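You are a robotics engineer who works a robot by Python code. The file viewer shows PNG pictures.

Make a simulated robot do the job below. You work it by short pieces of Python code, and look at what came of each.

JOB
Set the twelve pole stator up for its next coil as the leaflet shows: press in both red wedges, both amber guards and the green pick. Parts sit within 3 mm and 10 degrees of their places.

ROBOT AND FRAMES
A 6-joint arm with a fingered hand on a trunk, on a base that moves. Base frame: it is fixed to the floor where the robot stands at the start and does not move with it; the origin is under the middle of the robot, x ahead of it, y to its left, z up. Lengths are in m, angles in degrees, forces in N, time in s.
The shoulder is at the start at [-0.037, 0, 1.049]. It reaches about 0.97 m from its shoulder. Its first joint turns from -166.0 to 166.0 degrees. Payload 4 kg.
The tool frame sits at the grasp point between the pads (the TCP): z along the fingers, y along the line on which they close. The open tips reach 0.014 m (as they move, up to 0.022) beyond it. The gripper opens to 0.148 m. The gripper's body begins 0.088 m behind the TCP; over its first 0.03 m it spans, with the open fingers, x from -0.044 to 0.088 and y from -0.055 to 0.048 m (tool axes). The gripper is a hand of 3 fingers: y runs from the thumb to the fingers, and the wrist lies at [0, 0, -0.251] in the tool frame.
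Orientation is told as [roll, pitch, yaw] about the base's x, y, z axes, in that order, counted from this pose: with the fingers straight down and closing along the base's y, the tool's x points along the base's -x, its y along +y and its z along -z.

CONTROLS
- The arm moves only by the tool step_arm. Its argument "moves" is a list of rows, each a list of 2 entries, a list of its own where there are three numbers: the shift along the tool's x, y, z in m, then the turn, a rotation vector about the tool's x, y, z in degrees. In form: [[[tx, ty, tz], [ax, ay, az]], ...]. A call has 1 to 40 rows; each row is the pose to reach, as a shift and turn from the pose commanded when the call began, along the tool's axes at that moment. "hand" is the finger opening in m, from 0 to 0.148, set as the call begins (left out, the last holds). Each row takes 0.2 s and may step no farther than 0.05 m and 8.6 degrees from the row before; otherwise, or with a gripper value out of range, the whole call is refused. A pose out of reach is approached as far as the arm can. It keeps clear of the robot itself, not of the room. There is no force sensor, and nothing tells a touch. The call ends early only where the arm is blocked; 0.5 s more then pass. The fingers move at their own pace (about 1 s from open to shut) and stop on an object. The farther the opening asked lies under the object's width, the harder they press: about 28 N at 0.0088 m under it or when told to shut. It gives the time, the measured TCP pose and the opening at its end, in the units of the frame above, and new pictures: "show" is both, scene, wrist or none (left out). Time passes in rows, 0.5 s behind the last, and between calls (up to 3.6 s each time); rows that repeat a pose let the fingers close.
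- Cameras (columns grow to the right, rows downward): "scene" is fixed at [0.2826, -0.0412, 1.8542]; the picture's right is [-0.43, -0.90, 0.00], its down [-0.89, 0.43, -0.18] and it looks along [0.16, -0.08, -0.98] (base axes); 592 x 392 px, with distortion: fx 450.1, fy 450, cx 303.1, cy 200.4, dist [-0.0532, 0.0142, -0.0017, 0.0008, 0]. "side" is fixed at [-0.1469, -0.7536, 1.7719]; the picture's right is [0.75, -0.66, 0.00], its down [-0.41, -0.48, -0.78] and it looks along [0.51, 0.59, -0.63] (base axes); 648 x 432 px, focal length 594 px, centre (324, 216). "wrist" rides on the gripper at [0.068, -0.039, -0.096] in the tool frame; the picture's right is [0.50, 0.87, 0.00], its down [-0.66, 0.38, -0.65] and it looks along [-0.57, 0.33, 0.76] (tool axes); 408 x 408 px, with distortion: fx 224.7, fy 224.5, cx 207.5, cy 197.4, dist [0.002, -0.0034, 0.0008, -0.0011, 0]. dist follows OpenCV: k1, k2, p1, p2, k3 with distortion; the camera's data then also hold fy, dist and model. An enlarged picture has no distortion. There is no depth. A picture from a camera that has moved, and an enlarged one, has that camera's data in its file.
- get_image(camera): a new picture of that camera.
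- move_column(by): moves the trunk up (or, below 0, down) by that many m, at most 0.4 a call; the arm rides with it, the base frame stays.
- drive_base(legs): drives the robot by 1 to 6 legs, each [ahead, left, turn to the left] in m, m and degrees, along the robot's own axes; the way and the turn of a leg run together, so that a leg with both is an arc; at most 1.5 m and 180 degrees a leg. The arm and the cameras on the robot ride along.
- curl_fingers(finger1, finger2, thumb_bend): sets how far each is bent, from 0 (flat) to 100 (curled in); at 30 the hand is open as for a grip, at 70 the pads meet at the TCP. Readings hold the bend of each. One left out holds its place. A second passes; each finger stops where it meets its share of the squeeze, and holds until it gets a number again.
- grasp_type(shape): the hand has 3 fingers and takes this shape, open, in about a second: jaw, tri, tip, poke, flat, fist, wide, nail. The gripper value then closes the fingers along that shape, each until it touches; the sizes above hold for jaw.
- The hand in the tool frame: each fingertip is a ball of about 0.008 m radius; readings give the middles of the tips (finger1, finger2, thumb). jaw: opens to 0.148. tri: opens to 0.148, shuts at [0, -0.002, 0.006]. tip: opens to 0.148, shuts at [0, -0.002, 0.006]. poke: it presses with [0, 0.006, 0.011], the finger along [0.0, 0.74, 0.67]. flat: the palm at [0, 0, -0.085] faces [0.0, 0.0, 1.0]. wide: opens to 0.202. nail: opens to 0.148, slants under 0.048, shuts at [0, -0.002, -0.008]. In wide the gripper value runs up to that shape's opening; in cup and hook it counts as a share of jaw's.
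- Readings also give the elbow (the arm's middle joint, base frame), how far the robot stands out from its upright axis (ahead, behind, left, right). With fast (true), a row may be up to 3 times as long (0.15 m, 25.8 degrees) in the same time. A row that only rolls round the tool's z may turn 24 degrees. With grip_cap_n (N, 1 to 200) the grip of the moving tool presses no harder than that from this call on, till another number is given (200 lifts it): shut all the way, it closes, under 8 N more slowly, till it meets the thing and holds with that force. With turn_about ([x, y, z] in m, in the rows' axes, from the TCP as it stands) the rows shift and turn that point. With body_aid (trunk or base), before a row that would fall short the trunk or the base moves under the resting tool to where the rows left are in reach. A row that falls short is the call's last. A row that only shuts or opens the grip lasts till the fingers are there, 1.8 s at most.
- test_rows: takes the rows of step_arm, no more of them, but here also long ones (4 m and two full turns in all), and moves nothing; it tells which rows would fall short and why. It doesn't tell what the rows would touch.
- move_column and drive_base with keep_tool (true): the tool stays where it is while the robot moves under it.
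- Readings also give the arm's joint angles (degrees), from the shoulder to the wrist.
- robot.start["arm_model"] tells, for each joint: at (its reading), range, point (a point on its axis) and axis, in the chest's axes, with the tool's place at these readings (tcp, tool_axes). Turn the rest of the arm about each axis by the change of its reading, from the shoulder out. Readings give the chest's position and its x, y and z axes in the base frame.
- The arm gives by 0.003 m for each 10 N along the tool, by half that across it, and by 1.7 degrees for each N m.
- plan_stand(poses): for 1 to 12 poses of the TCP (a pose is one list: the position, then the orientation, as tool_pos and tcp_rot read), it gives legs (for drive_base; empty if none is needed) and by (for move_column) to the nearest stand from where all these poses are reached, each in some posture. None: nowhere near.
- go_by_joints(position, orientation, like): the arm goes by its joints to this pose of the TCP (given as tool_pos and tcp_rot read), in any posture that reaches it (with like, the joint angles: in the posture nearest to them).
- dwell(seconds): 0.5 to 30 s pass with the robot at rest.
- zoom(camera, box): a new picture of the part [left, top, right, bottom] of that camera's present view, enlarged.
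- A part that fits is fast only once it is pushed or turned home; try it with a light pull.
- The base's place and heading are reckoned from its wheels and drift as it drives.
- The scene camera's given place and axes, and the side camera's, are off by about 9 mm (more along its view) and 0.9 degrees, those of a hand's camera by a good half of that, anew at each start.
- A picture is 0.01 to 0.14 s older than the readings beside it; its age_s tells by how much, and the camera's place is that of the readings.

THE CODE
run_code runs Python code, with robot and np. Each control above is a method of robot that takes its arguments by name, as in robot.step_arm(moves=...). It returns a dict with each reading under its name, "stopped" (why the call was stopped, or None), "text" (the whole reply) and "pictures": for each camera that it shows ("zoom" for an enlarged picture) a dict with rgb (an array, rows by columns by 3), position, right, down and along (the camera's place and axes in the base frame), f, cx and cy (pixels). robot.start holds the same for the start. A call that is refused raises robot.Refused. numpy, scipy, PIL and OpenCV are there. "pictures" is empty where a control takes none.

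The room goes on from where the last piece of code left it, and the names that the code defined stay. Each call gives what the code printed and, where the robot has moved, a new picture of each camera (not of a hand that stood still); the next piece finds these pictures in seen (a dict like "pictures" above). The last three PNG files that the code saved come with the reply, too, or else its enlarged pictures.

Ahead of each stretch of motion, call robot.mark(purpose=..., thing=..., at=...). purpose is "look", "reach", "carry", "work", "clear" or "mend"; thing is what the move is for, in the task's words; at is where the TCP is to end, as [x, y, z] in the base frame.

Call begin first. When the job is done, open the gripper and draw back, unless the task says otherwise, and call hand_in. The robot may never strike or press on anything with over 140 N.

Request:
begin()

```text
The code runs in /workdir/runs/start0.
time: 0.0
tool_pos: [0.2694, 0.2158, 1.1457]
tcp_rot: [0.0, 0.0, 0.0]
grip_width: 0.1478
shape: jaw
bend: [30.0, 30.0, 30.0]
fingertips: [[0.0712, 0.0415, 0.0065], [-0.0707, 0.0412, 0.0058], [-0.0006, -0.082, 0.0059]]
joint angles: [-42.1, -9.5, 0.0, 102.3, -7.0, 79.6, -47.1]
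elbow: [0.0119, -0.0161, 1.4223]
trunk travel left (down, up): [-0.2, 0.117]
robot x, y, heading: [0.0006, -0.0023, 0.1]
stands out: [0.352, 0.309, 0.357, 0.26]
chest position: [-0.0674, -0.0001, 1.0542]
chest axes: [[0.9839, 0.0, -0.1789], [0.0, 1.0, 0.0], [0.1789, 0.0, 0.9839]]
at 0 s; pictures: scene, wrist, side
```

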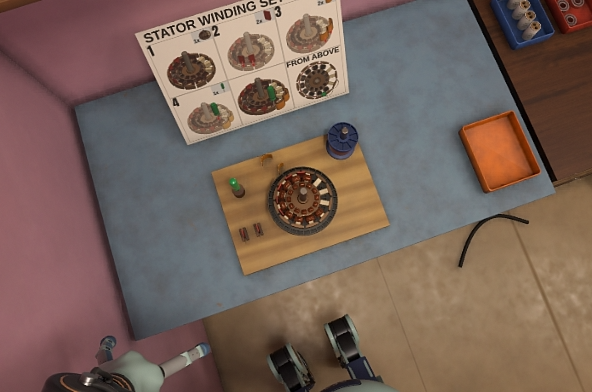

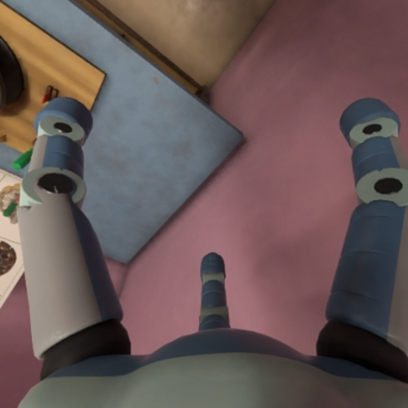

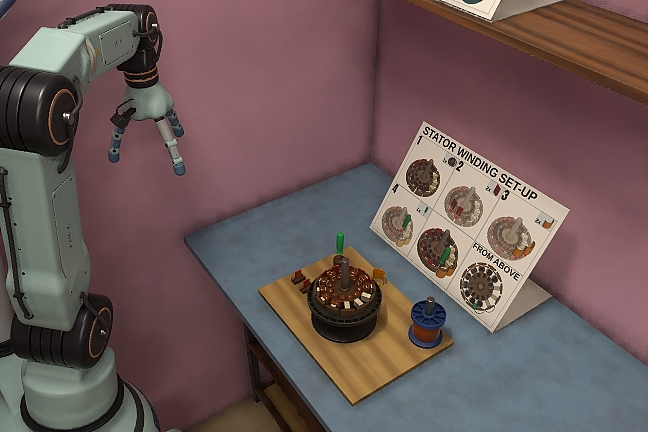

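```python
from PIL import Image
import os, json
def save(p,name):
    Image.fromarray(np.asarray(p['rgb']).astype(np.uint8)).save(name)
print(robot.start.keys())
print(robot.start['arm_model'])
for k,p in robot.start['pictures'].items():
    print(k,{a:b for a,b in p.items() if a!='rgb'})
r=robot.zoom(camera='scene',box=[130,0,360,150]); z1=r['pictures']['zoom']; save(z1,'a.png'); print(z1['rgb'].shape, r['text'])
r=robot.zoom(camera='side',box=[365,115,580,340]); z2=r['pictures']['zoom']; save(z2,'b.png')
r=robot.zoom(camera='scene',box=[205,115,395,280]); z3=r['pictures']['zoom']; save(z3,'c.png')
print({a:b for a,b in z3.items() if a!='rgb'})
```

```text
dict_keys(['stopped', 'text', 'time', 'tool_pos', 'tcp_rot', 'grip_width', 'shape', 'bend', 'fingertips', 'joint angles', 'elbow', 'trunk travel left (down, up)', 'robot x, y, heading', 'stands out', 'chest position', 'chest axes', 'pictures', 'arm_model'])
{'at': [-42.1, -9.49, 0.0, 102.28, -7.01, 79.6, -47.09], 'range': [[-164.0, 164.0], [-84.0, 118.0], [0.0, 0.0], [2.0, 147.0], [-164.0, 164.0], [-115.0, 115.0], [-172.0, 172.0]], 'point': [[0.03, 0.0, -0.1675], [0.03, 0.0, 0.0], [0.0163, -0.0124, 0.1108], [0.012, -0.0162, 0.3755], [0.0954, 0.0591, 0.4081], [0.2695, 0.2165, 0.3967], [0.2821, 0.2164, 0.3278]], 'axis': [[0.0, 0.0, -1.0], [-0.6705, 0.742, 0.0], [0.0, 0.0, 0.0], [-0.6705, 0.742, 0.0], [0.7411, 0.6697, -0.0488], [-0.6699, 0.7324, -0.1219], [0.1789, -0.0001, -0.9839]], 'slides': [False, False, False, False, False, False, False], 'tcp': [0.3144, 0.2164, 0.15], 'tool_axes': [[-0.9839, -0.0001, -0.1789], [-0.0001, 1.0, -0.0001], [0.1789, -0.0001, -0.9839]]}
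scene {'position': array([ 0.2826, -0.0412,  1.8542]), 'right': array([-0.4336, -0.9011,  0.    ]), 'down': array([-0.886 ,  0.4264, -0.1823]), 'along': array([ 0.1643, -0.0791, -0.9832]), 'f': 450.1, 'cx': 303.1, 'cy': 200.4, 'fy': 450.0, 'dist': array([-0.0532,  0.0142, -0.0017,  0.0008,  0.    ]), 'model': 'radial', 'age_s': 0.127}
wrist {'position': array([0.2011, 0.1769, 1.2427]), 'right': array([-4.997e-01,  8.662e-01,  7.000e-04]), 'down': array([0.6553, 0.3776, 0.6543]), 'along': array([ 0.5665,  0.3274, -0.7563]), 'f': 224.7, 'cx': 207.5, 'cy': 197.4, 'fy': 224.5, 'dist': array([ 0.002 , -0.0034,  0.0008, -0.0011,  0.    ]), 'model': 'radial', 'age_s': 0.116}
side {'position': array([-0.1469, -0.7536,  1.7719]), 'right': array([ 0.7545, -0.6562,  0.    ]), 'down': array([-0.4133, -0.4752, -0.7767]), 'along': array([ 0.5097,  0.5861, -0.6298]), 'f': 593.5, 'cx': 324.0, 'cy': 216.0, 'age_s': 0.101}
(393, 592, 3) 2.54 times; it has an f, cx and cy of its own
{'position': array([ 0.2826, -0.0412,  1.8542]), 'right': array([-0.4336, -0.9011,  0.    ]), 'down': array([-0.886 ,  0.4264, -0.1823]), 'along': array([ 0.1643, -0.0791, -0.9832]), 'f': 1066.1, 'cx': 303.4, 'cy': 202.8, 'age_s': 0.127}
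at 0 s; pictures: a.png, b.png, c.png
```

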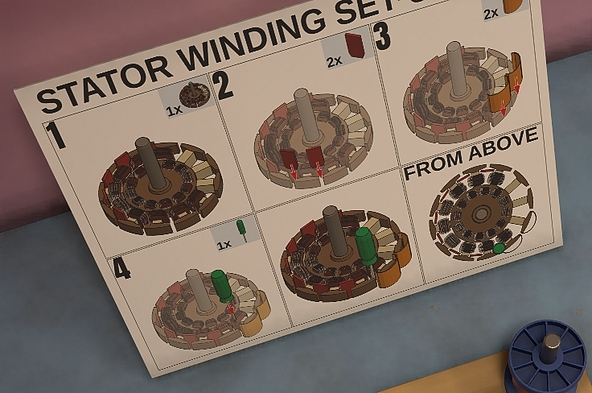

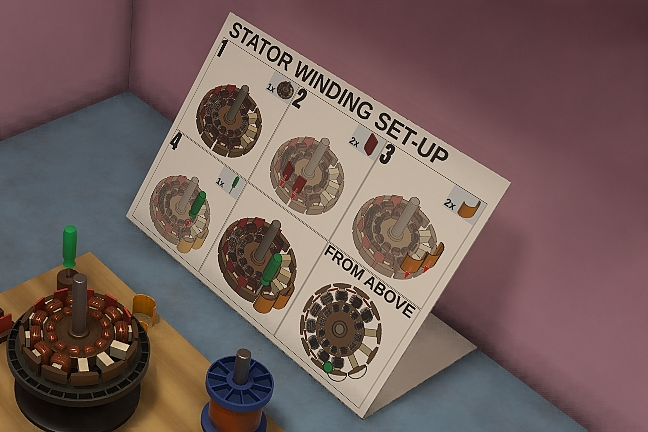

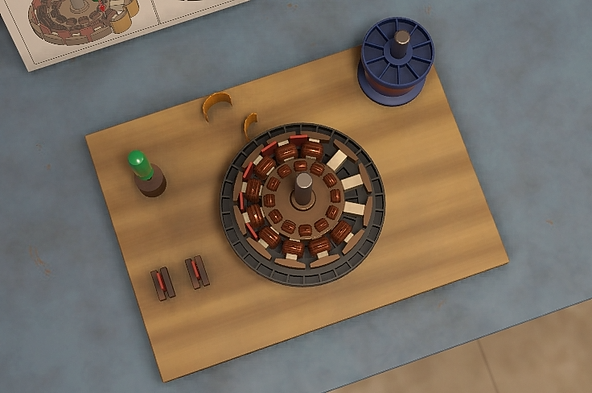

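```python
def Z(cam,box,name,scale=2):
    r=robot.zoom(camera=cam,box=box); z=r['pictures']['zoom']
    im=Image.fromarray(np.asarray(z['rgb']).astype(np.uint8))
    if scale!=1: im=im.resize((im.width*scale,im.height*scale),Image.BICUBIC)
    im.save(name); return z
Z('scene',[160,38,235,100],'a.png');Z('scene',[215,15,290,77],'b.png');Z('scene',[270,0,345,62],'c.png')
```

```text
at 0 s; pictures: a.png, b.png, c.png
```

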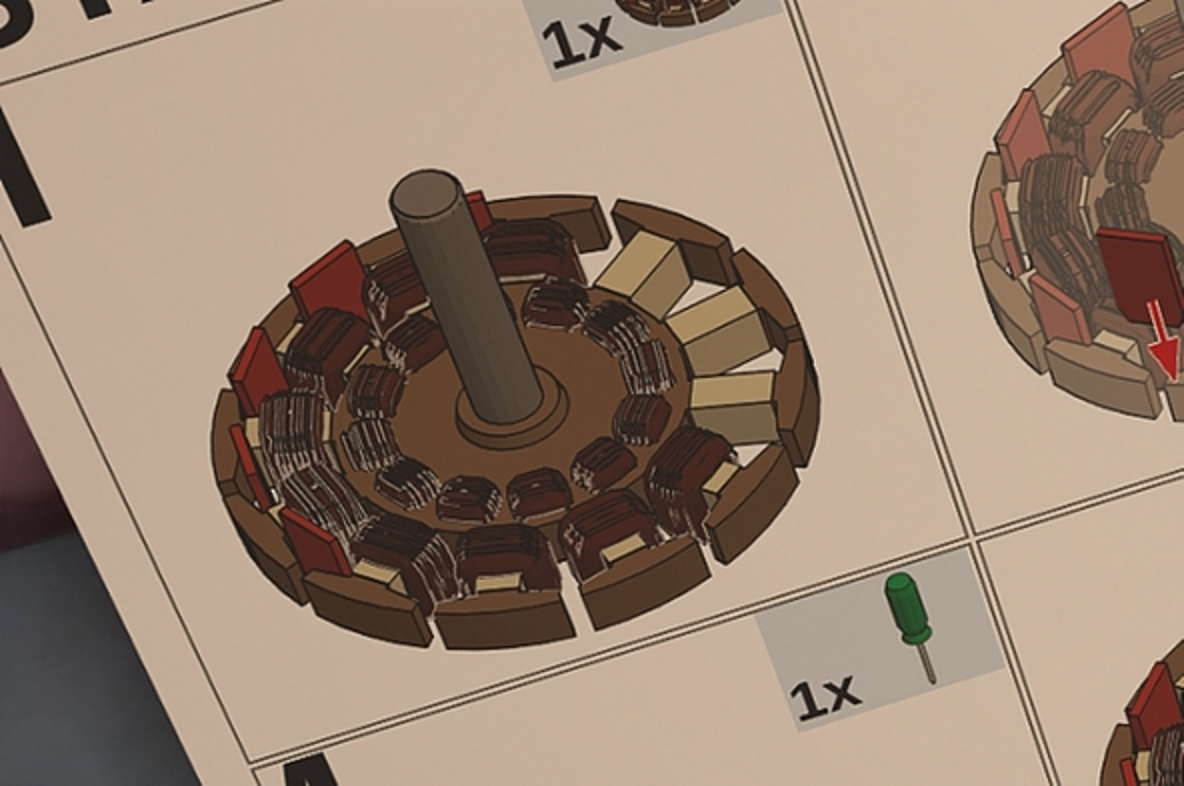

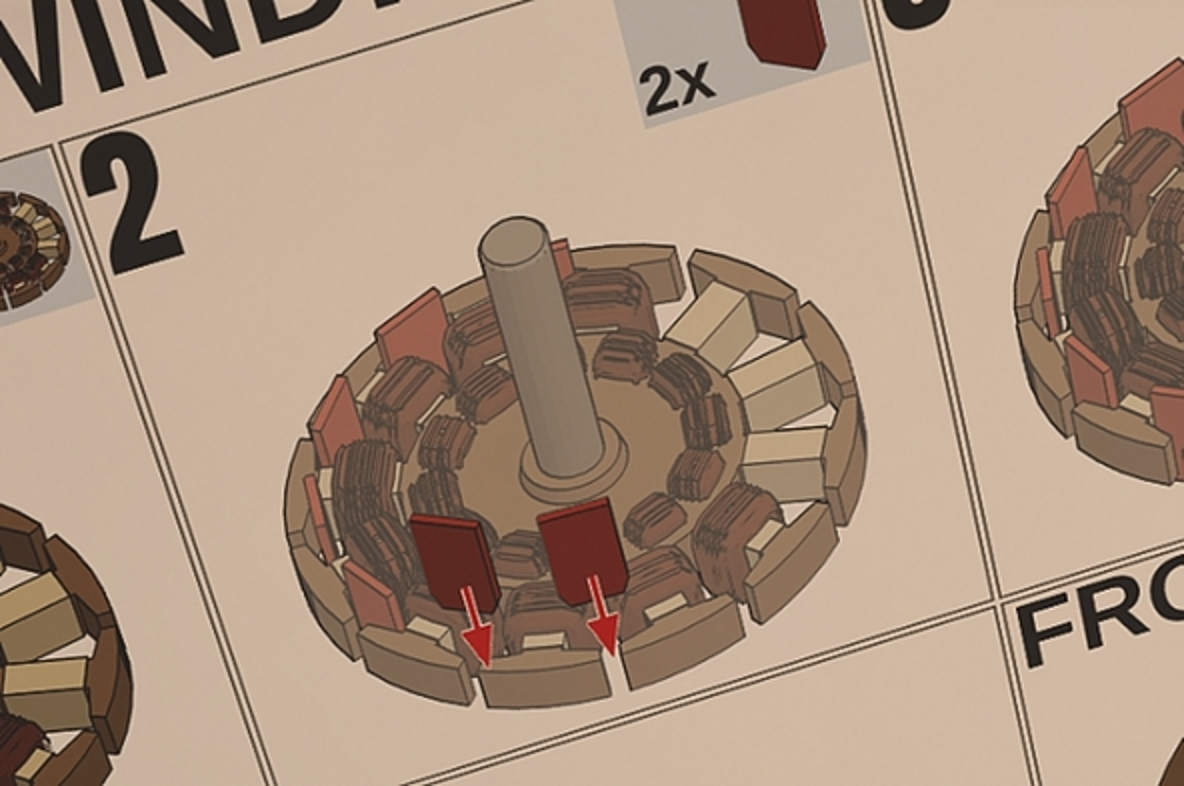

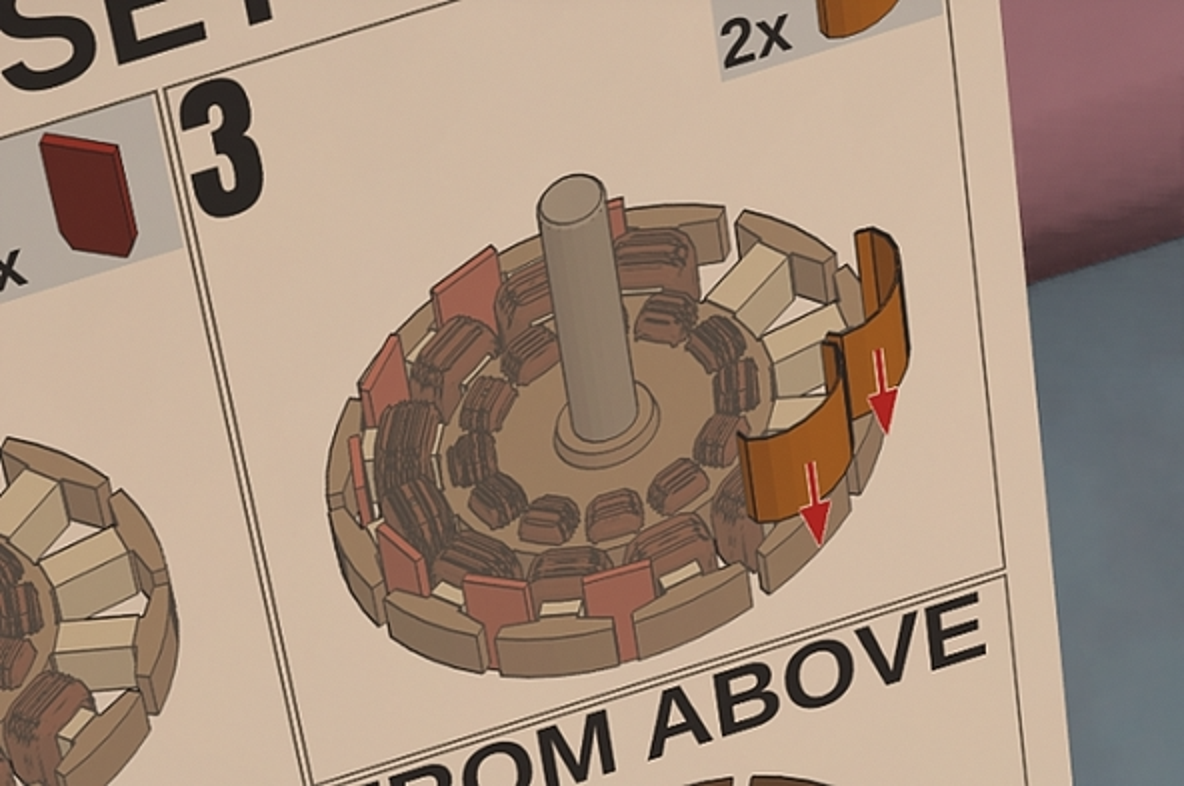

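```python
Z('scene',[175,80,250,142],'a.png');Z('scene',[228,65,303,127],'b.png');Z('scene',[280,47,355,109],'c.png')
```

```text
at 0 s; pictures: a.png, b.png, c.png
```

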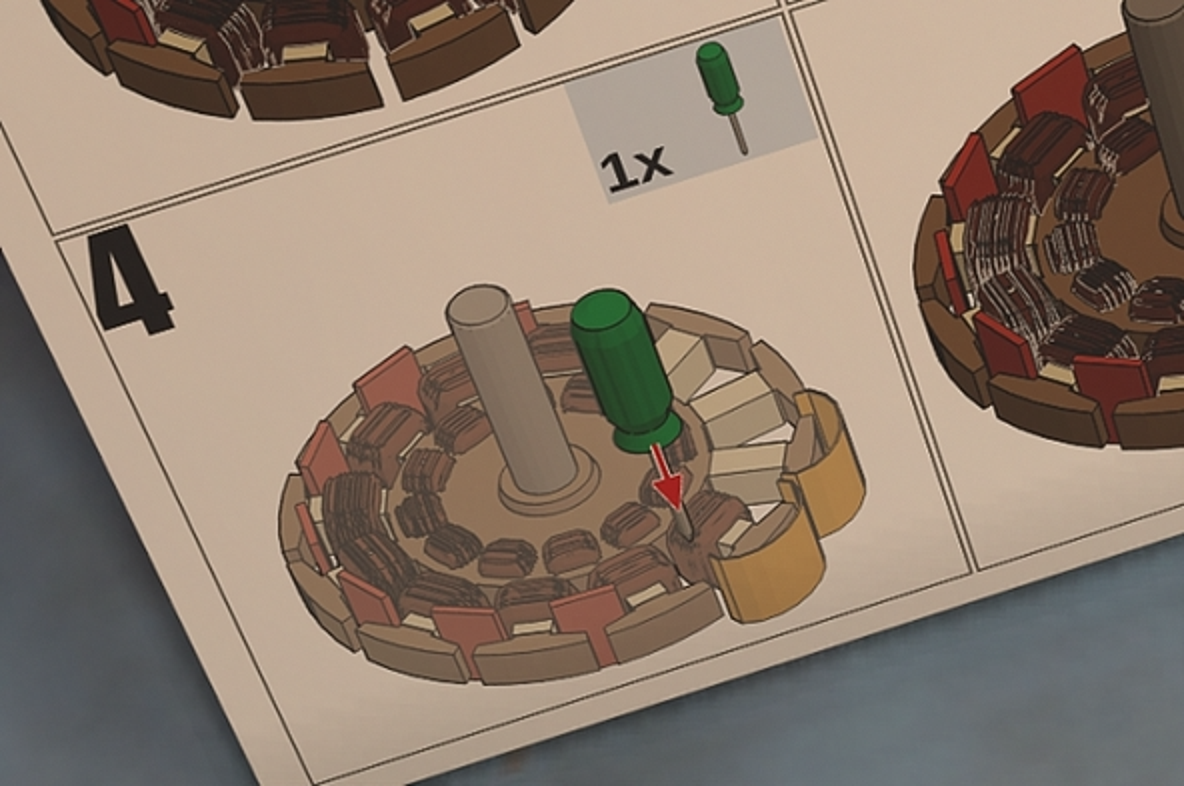

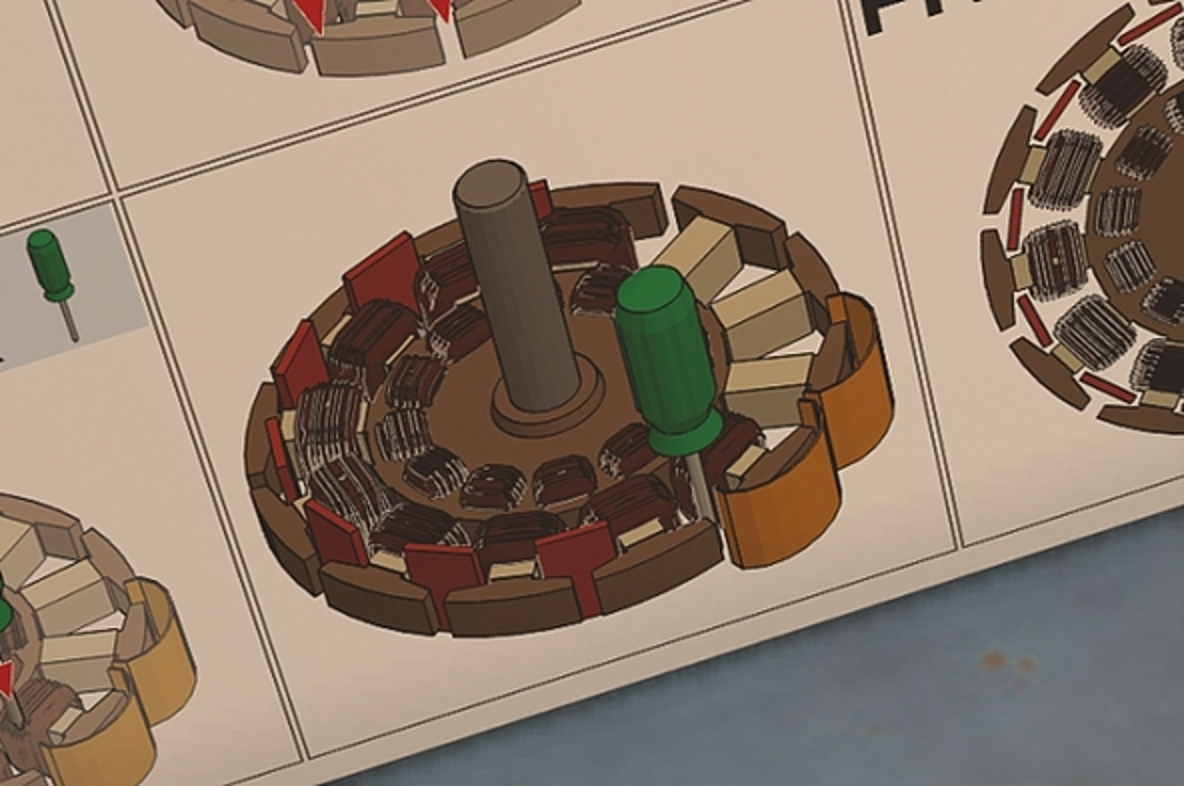

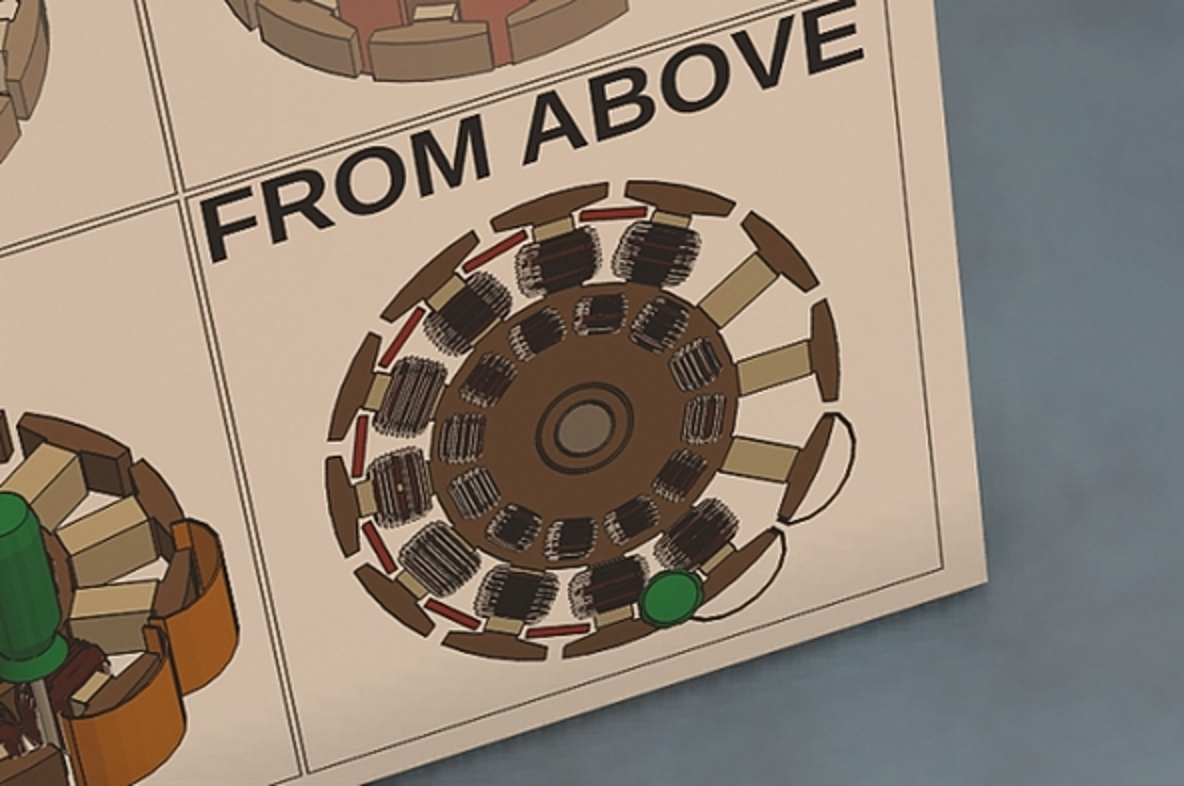

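```python
zs=Z('scene',[255,160,353,240],'a.png');zp=Z('scene',[215,140,313,205],'b.png');zw=Z('scene',[210,195,308,260],'c.png')
```

```text
at 0 s; pictures: a.png, b.png, c.png
```

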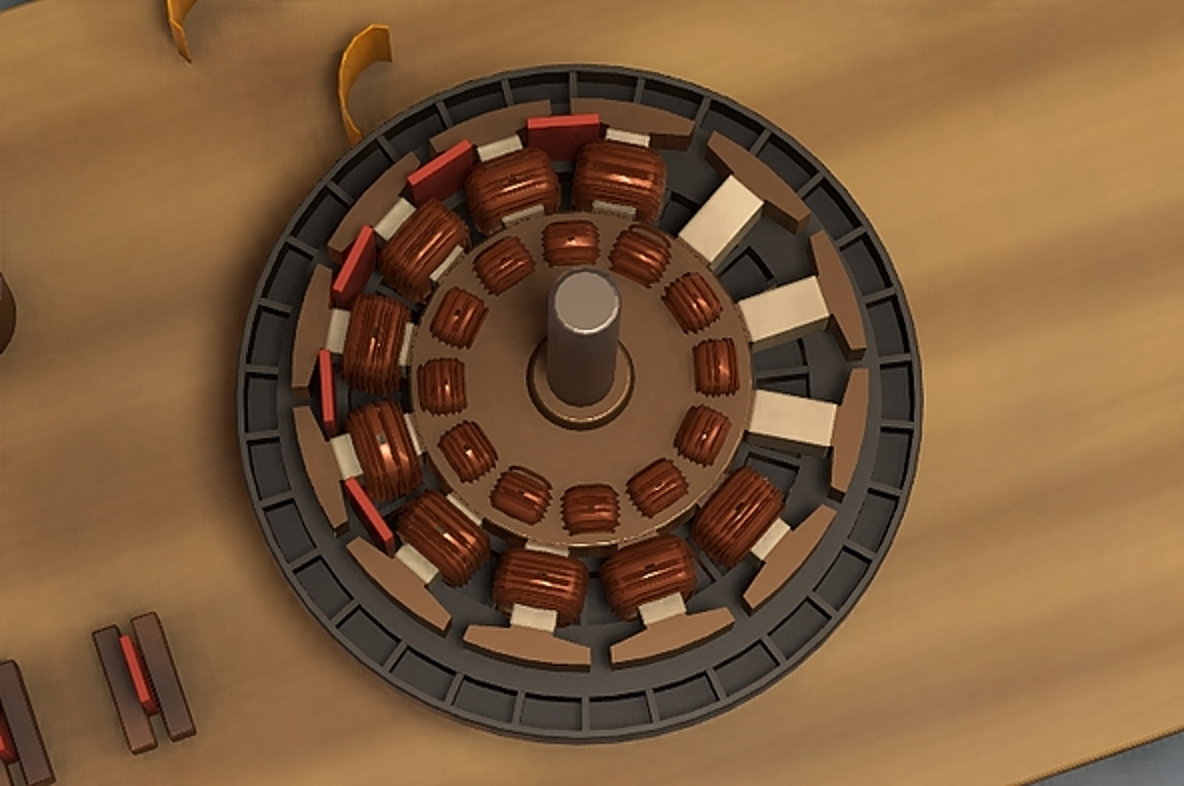

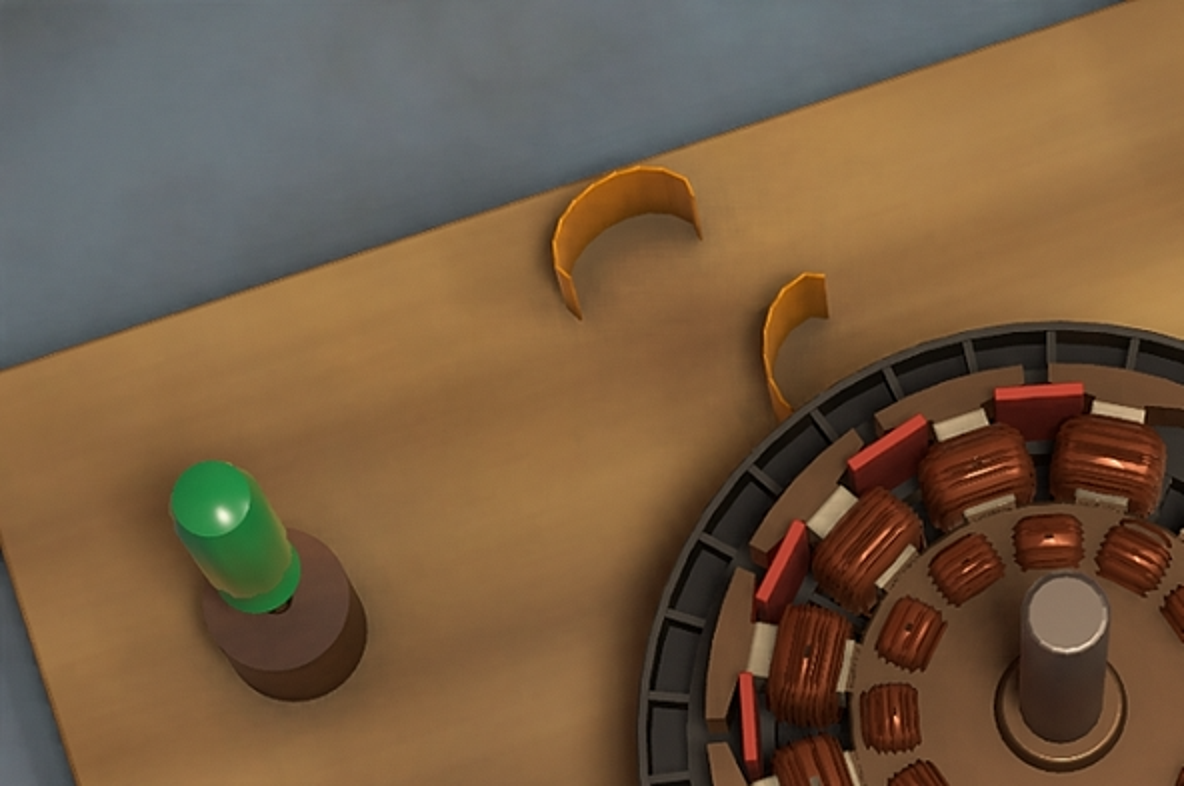

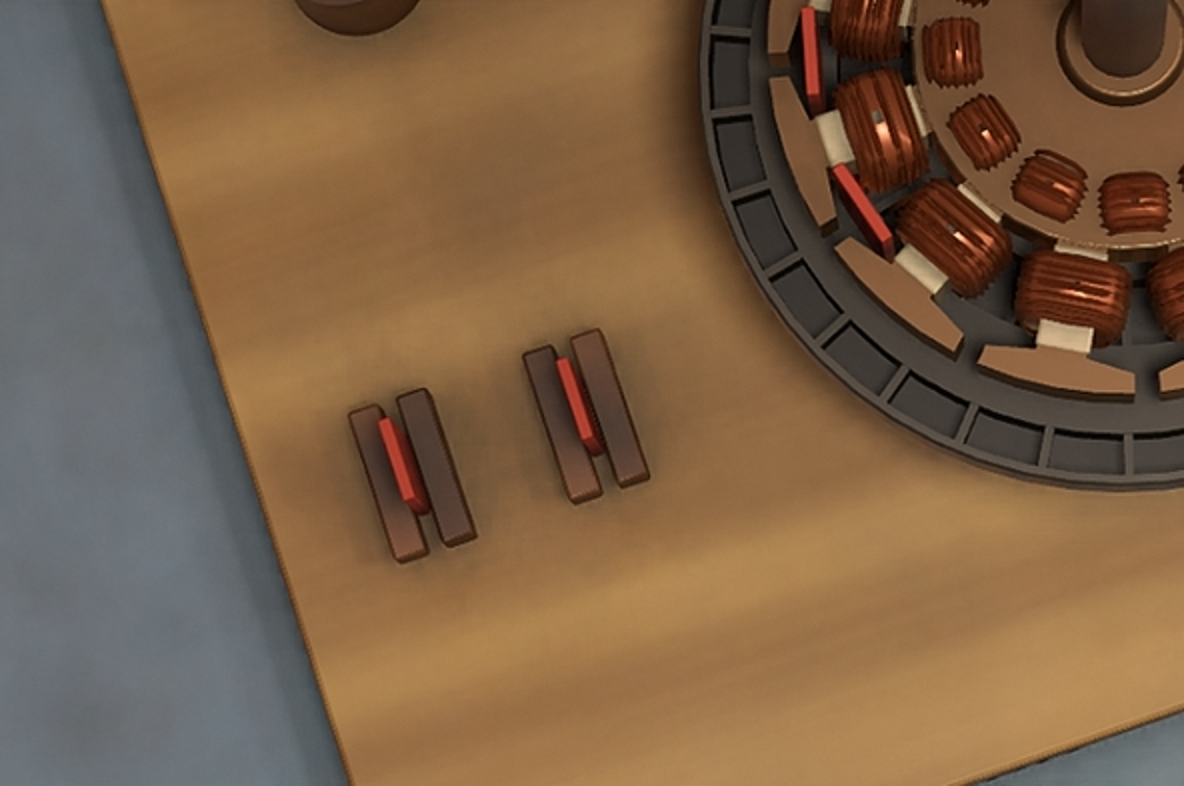

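```python
ss=Z('side',[290,255,398,345],'a.png');sp=Z('side',[275,225,383,297],'b.png');sl=Z('side',[440,250,530,325],'c.png')
```

```text
at 0 s; pictures: a.png, b.png, c.png
```

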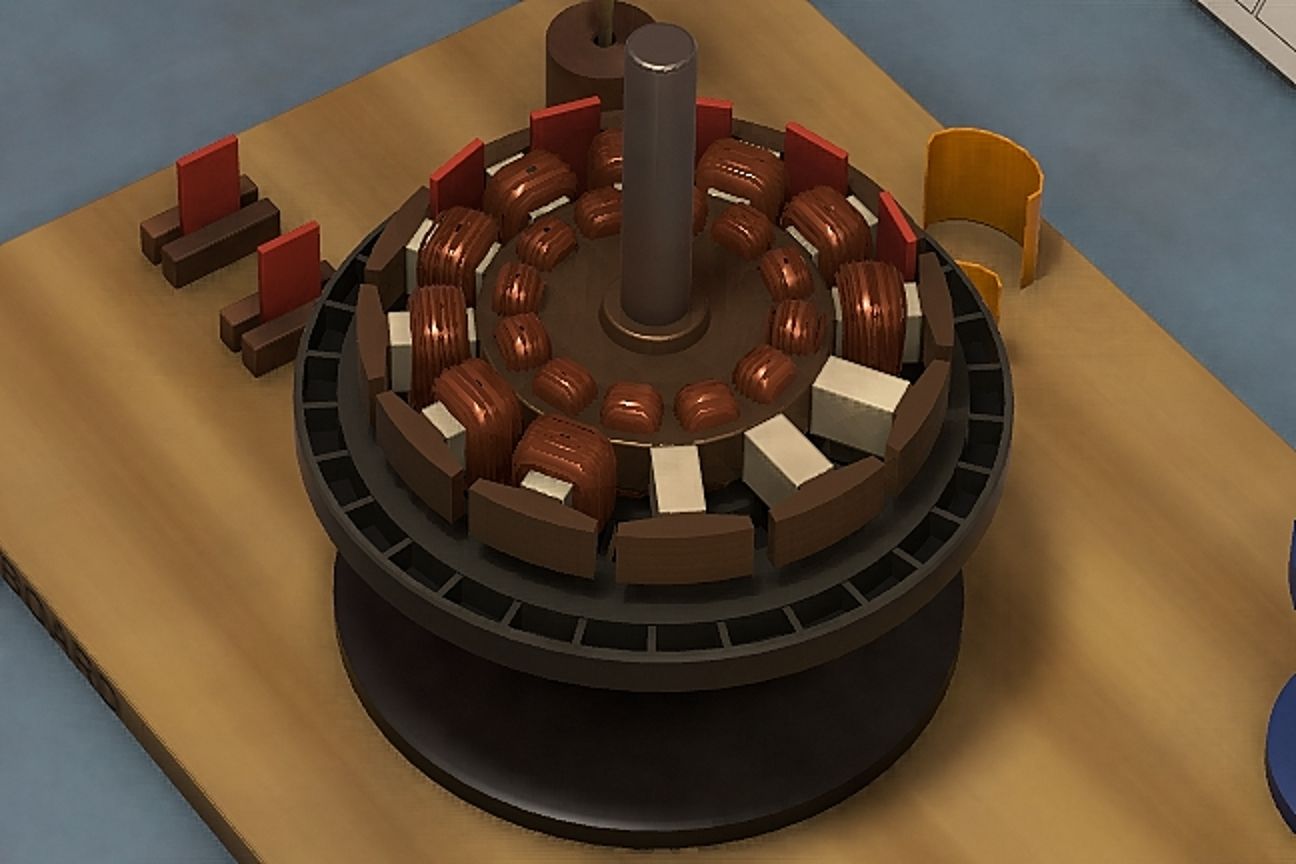

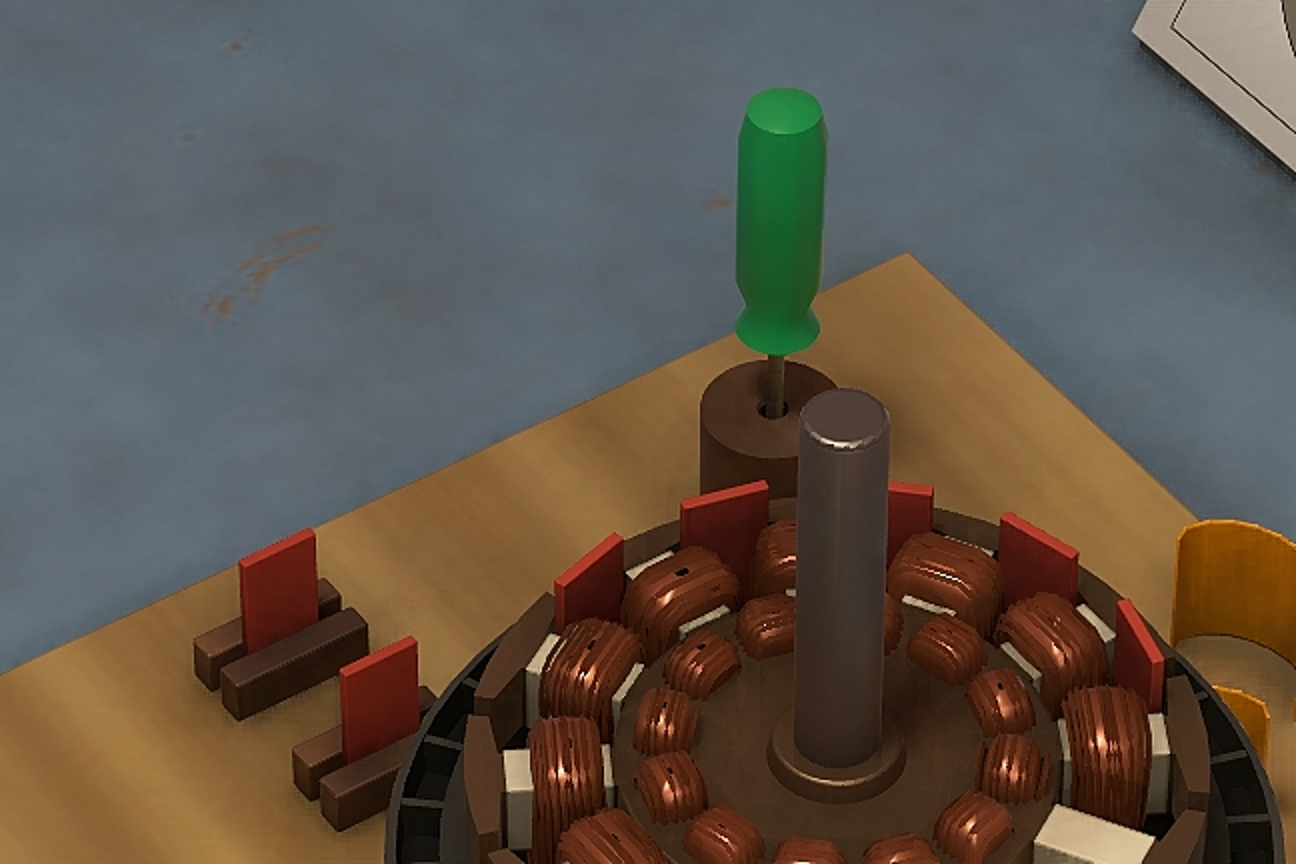

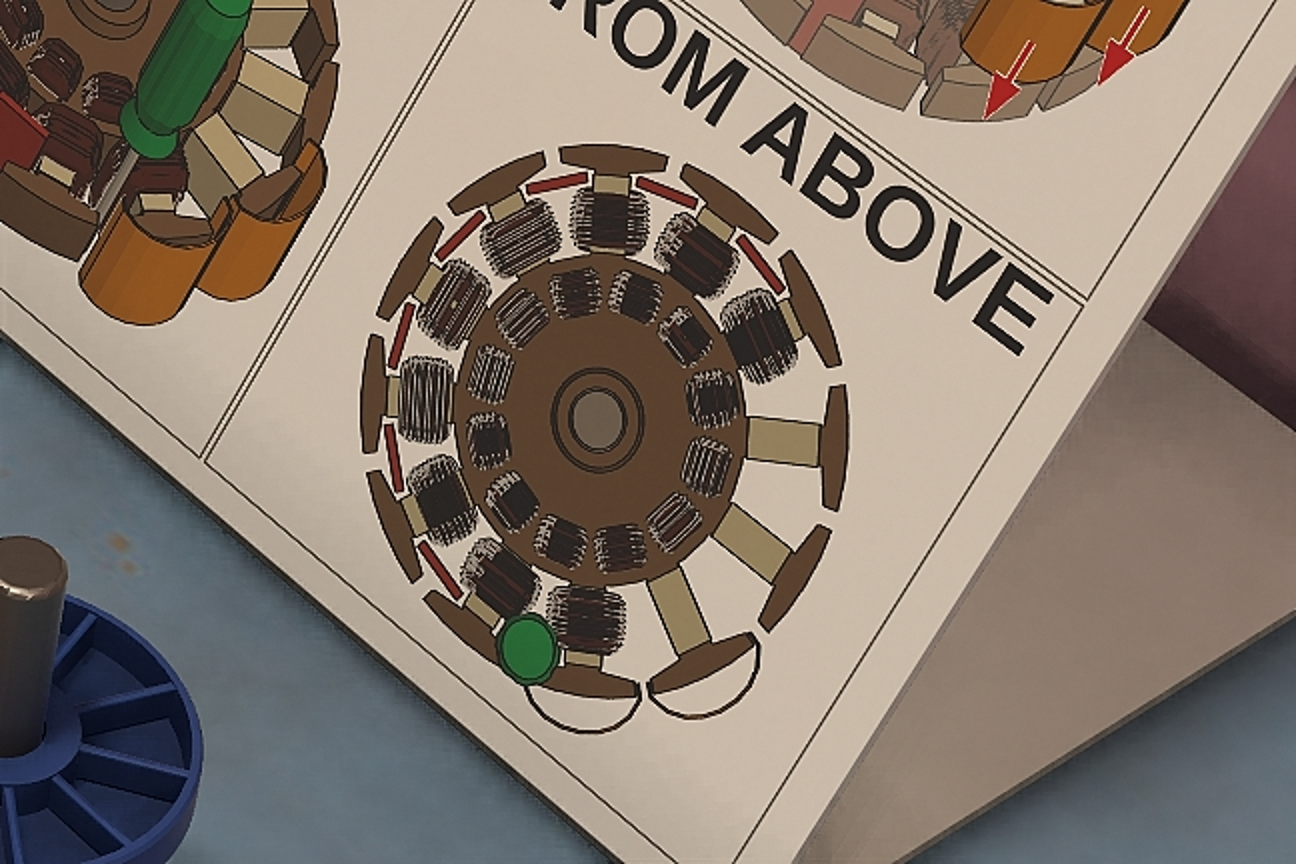

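```python
import cv2, pickle
from scipy.spatial.transform import Rotation as Rot
from scipy.optimize import least_squares
np.set_printoptions(precision=4,suppress=True,linewidth=150)
def Rc(p): 
    M=np.array([p['right'],p['down'],p['along']],float).T
    u,s,vt=np.linalg.svd(M); return u@vt
def ray0(p,uv,s=2):
    u=(uv[0]+.5)/s-.5; v=(uv[1]+.5)/s-.5
    d=Rc(p)@np.array([(u-p['cx'])/p['f'],(v-p['cy'])/p['f'],1]); return np.array(p['position']),d/np.linalg.norm(d)
def tri(rays):
    A=np.zeros((3,3));b=np.zeros(3)
    for o,d in rays:
        M=np.eye(3)-np.outer(d,d);A+=M;b+=M@o
    x=np.linalg.solve(A,b)
    return x,[float(np.linalg.norm(np.cross(x-o,d))) for o,d in rays]
for n,z in dict(zs=zs,zp=zp,zw=zw,ss=ss,sp=sp).items(): print(n,z['f'],z['cx'],z['cy'],z['rgb'].shape)
print('shaft',tri([ray0(zs,(585,299)),ray0(ss,(661,47))]))
print('pick top',tri([ray0(zp,(211,498)),ray0(sp,(784,110))]))
print('wedgeL a',tri([ray0(zw,(385,420)),ray0(sp,(311,530))]))
print('wedgeL b',tri([ray0(zw,(412,500)),ray0(sp,(241,562))]))
print('wedgeR a',tri([ray0(zw,(563,360)),ray0(sp,(413,638))]))
print('wedgeR b',tri([ray0(zw,(590,440)),ray0(sp,(343,671))]))
print('W4 a',tri([ray0(zs,(325,352)),ray0(ss,(598,99))]))
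print('W4 b',tri([ray0(zs,(328,425)),ray0(ss,(532,115))]))
print('W1 a',tri([ray0(zs,(598,120)),ray0(ss,(912,243))]))
print('W1 b',tri([ray0(zs,(528,123)),ray0(ss,(885,195))]))
hs=Z('side',[95,95,203,185],'a.png'); hc=Z('scene',[80,310,220,392],'b.png')
Z('side',[250,235,460,410],'c.png')
```

```text
zs 2204.9 291.5 198.0 (393, 592, 3)
zp 2711.3 532.1 364.6 (393, 592, 3)
zw 2707.8 562.4 32.3 (393, 592, 3)
ss 2848.6 228.0 -187.2 (432, 648, 3)
sp 3560.7 294.0 -54.0 (432, 648, 3)
shaft (array([ 0.4538, -0.1243,  0.9532]), [0.00250713812645325, 0.0025071381264532466])
pick top (array([0.5551, 0.0015, 0.8818]), [0.0033067781849720865, 0.0033067781849720587])
wedgeL a (array([0.4601, 0.0323, 0.8084]), [0.004154866639025576, 0.004154866639025414])
wedgeL b (array([0.4437, 0.0338, 0.8092]), [0.004369257366301212, 0.0043692573663013075])
wedgeR a (array([ 0.4557, -0.0037,  0.8091]), [0.004157525293166599, 0.0041575252931665115])
wedgeR b (array([ 0.4393, -0.0021,  0.8098]), [0.004471603121138105, 0.004471603121137954])
W4 a (array([ 0.4822, -0.0733,  0.8832]), [0.0035589781408050733, 0.0035589781408049723])
W4 b (array([ 0.4673, -0.0671,  0.8831]), [0.004032297803565656, 0.004032297803565774])
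W1 a (array([ 0.5039, -0.1518,  0.8828]), [0.003431771404185402, 0.0034317714041852514])
W1 b (array([ 0.5101, -0.1372,  0.8825]), [0.003333103702717877, 0.0033331037027178986])
at 0 s; pictures: a.png, b.png, c.png
```

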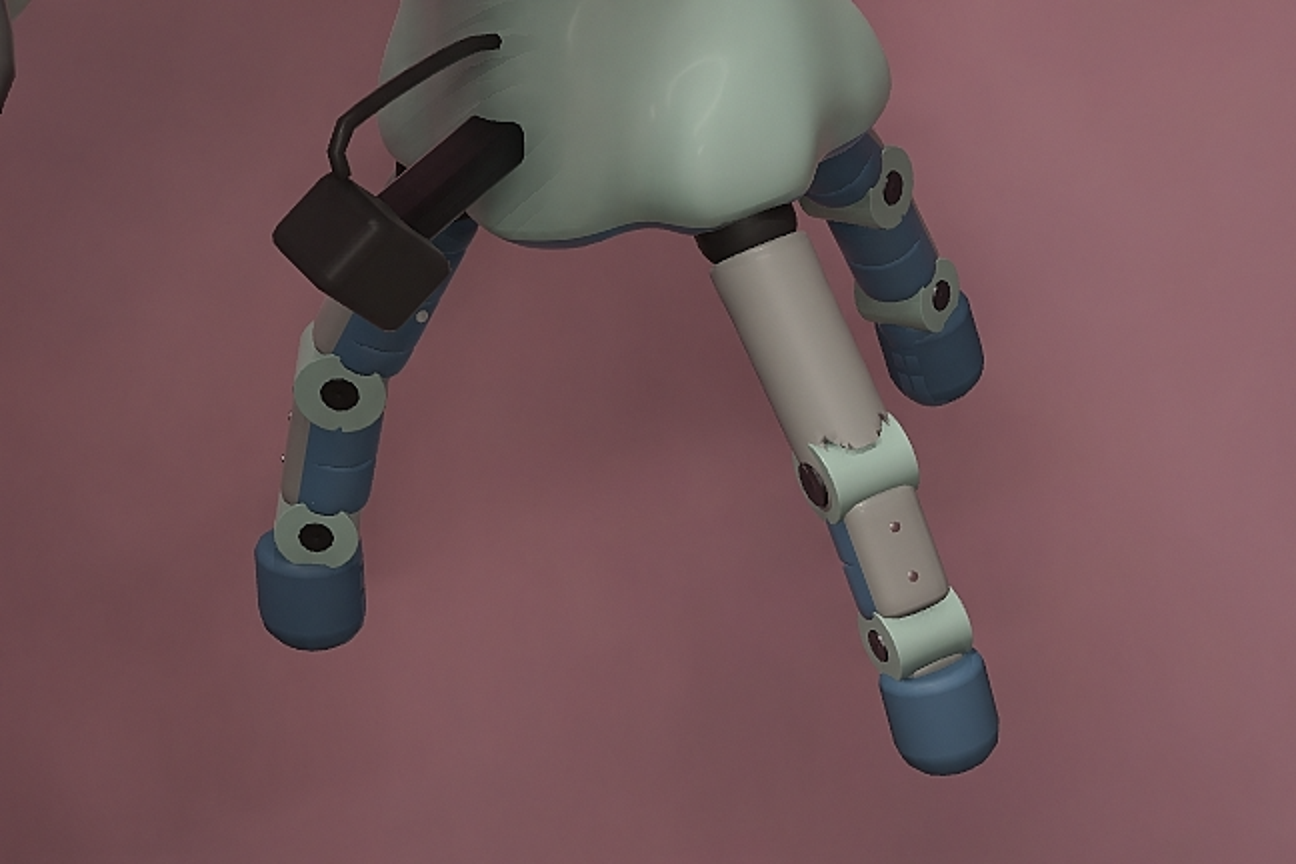

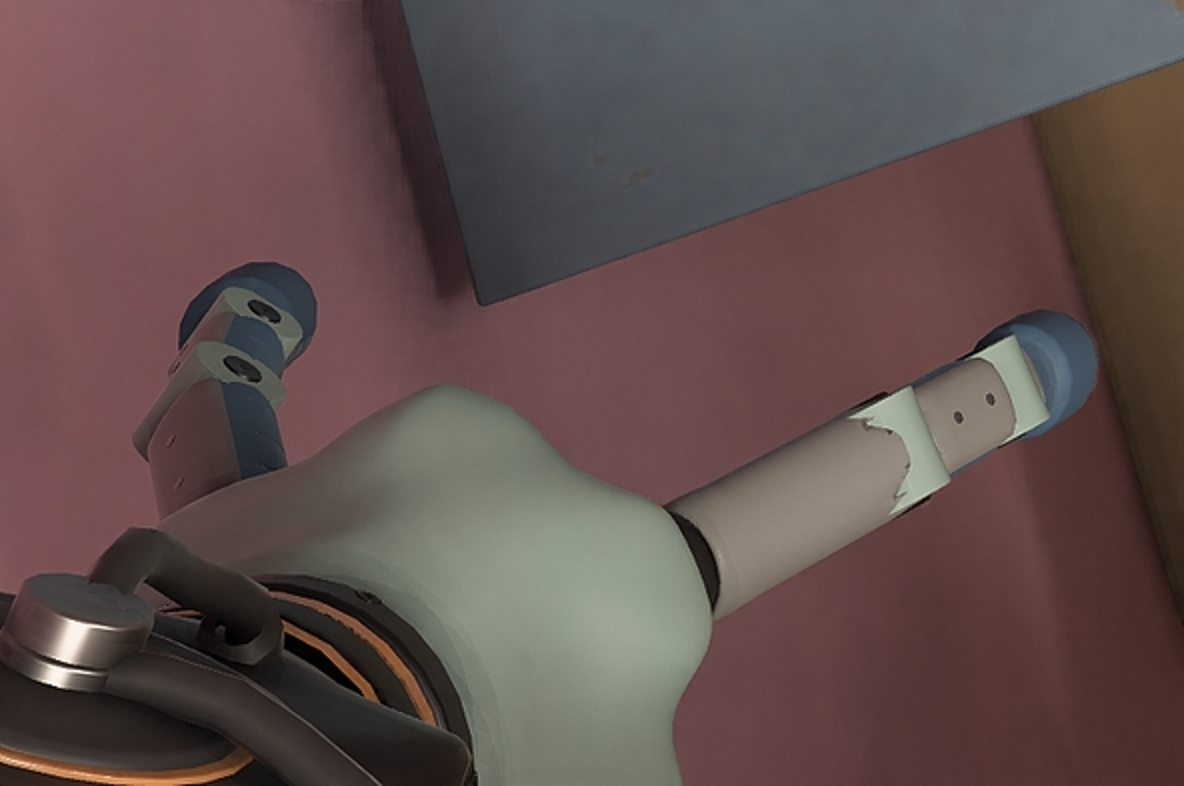

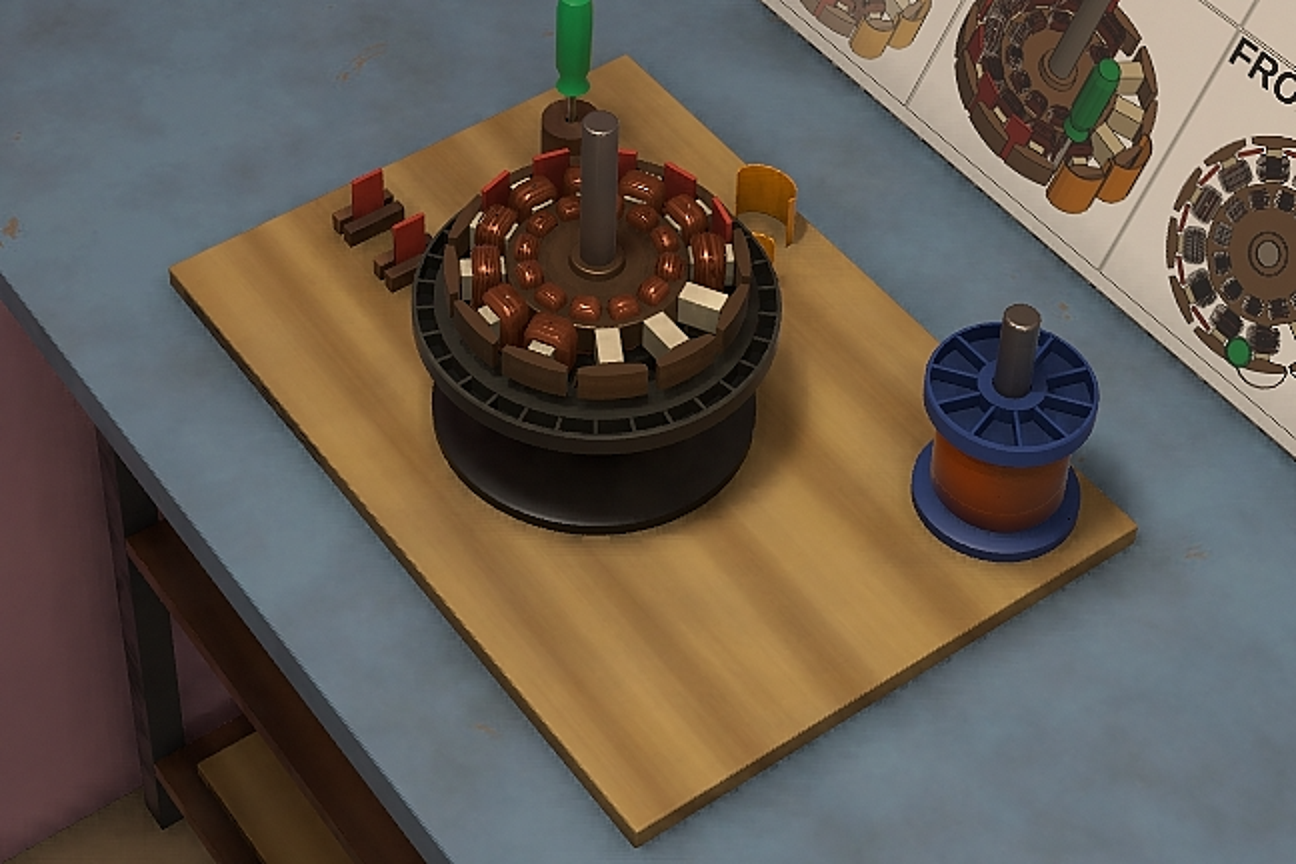

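```python
FB={'scene':2700.,'side':3561.,'wrist':1350.}
SZ={'scene':(592,392),'side':(648,432),'wrist':(408,408)}
def mosaic(cam,box):
    W,H=SZ[cam]; w,h=W/6,H/6; F=FB[cam]
    nx=max(1,int(np.ceil((box[2]-box[0]-w)/(w*0.85)))+1); ny=max(1,int(np.ceil((box[3]-box[1]-h)/(h*0.85)))+1)
    xs=np.linspace(box[0],box[2]-w,nx) if nx>1 else [(box[0]+box[2]-w)/2]
    ys=np.linspace(box[1],box[3]-h,ny) if ny>1 else [(box[1]+box[3]-h)/2]
    T=[]
    for y in ys:
        for x in xs:
            x=min(max(x,0),W-w); y=min(max(y,0),H-h)
            r=robot.zoom(camera=cam,box=[float(x),float(y),float(x+w),float(y+h)]); T.append(r['pictures']['zoom'])
    x0=min(-t['cx']/t['f'] for t in T);x1=max((t['rgb'].shape[1]-t['cx'])/t['f'] for t in T)
    y0=min(-t['cy']/t['f'] for t in T);y1=max((t['rgb'].shape[0]-t['cy'])/t['f'] for t in T)
    cx=float(np.ceil(-x0*F));cy=float(np.ceil(-y0*F)); Wm=int(x1*F+cx);Hm=int(y1*F+cy)
    acc=np.zeros((Hm,Wm,3),np.float32);ws=np.zeros((Hm,Wm),np.float32)
    for t in T:
        s=F/t['f']
        # continuous coords: pixel i covers [i,i+1]
        M=np.array([[s,0,cx-s*t['cx']+0.5*s-0.5],[0,s,cy-s*t['cy']+0.5*s-0.5]])
        hh,ww=t['rgb'].shape[:2]
        wg=np.outer(np.minimum(np.arange(hh),np.arange(hh)[::-1]).clip(0,20),np.minimum(np.arange(ww),np.arange(ww)[::-1]).clip(0,20)).astype(np.float32)
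        a=cv2.warpAffine(np.asarray(t['rgb']).astype(np.float32),M,(Wm,Hm),flags=cv2.INTER_CUBIC); g=cv2.warpAffine(wg,M,(Wm,Hm))
        acc+=a*g[...,None];ws+=g
    img=(acc/np.maximum(ws,1e-6)[...,None]).clip(0,255).astype(np.uint8)
    t=T[0]
    return dict(cam=cam,rgb=img,f=F,cx=cx,cy=cy,position=np.array(t['position']),right=t['right'],down=t['down'],along=t['along'],last={k:v for k,v in r.items() if k not in('pictures','text')})
MS=mosaic('scene',[200,110,400,285]); MD=mosaic('side',[250,220,465,415])
print(MS['rgb'].shape,MD['rgb'].shape,MS['cx'],MS['cy'],MD['cx'],MD['cy'],MS['last'])
save(MS,'a.png');save(MD,'b.png')
```

```text
(1056, 1207, 3) (1170, 1291, 3) 623.0 545.0 445.0 -24.0 {'stopped': None, '5.97 times; it has an f, cx and cy of its own': ''}
at 0 s; pictures: a.png, b.png
```

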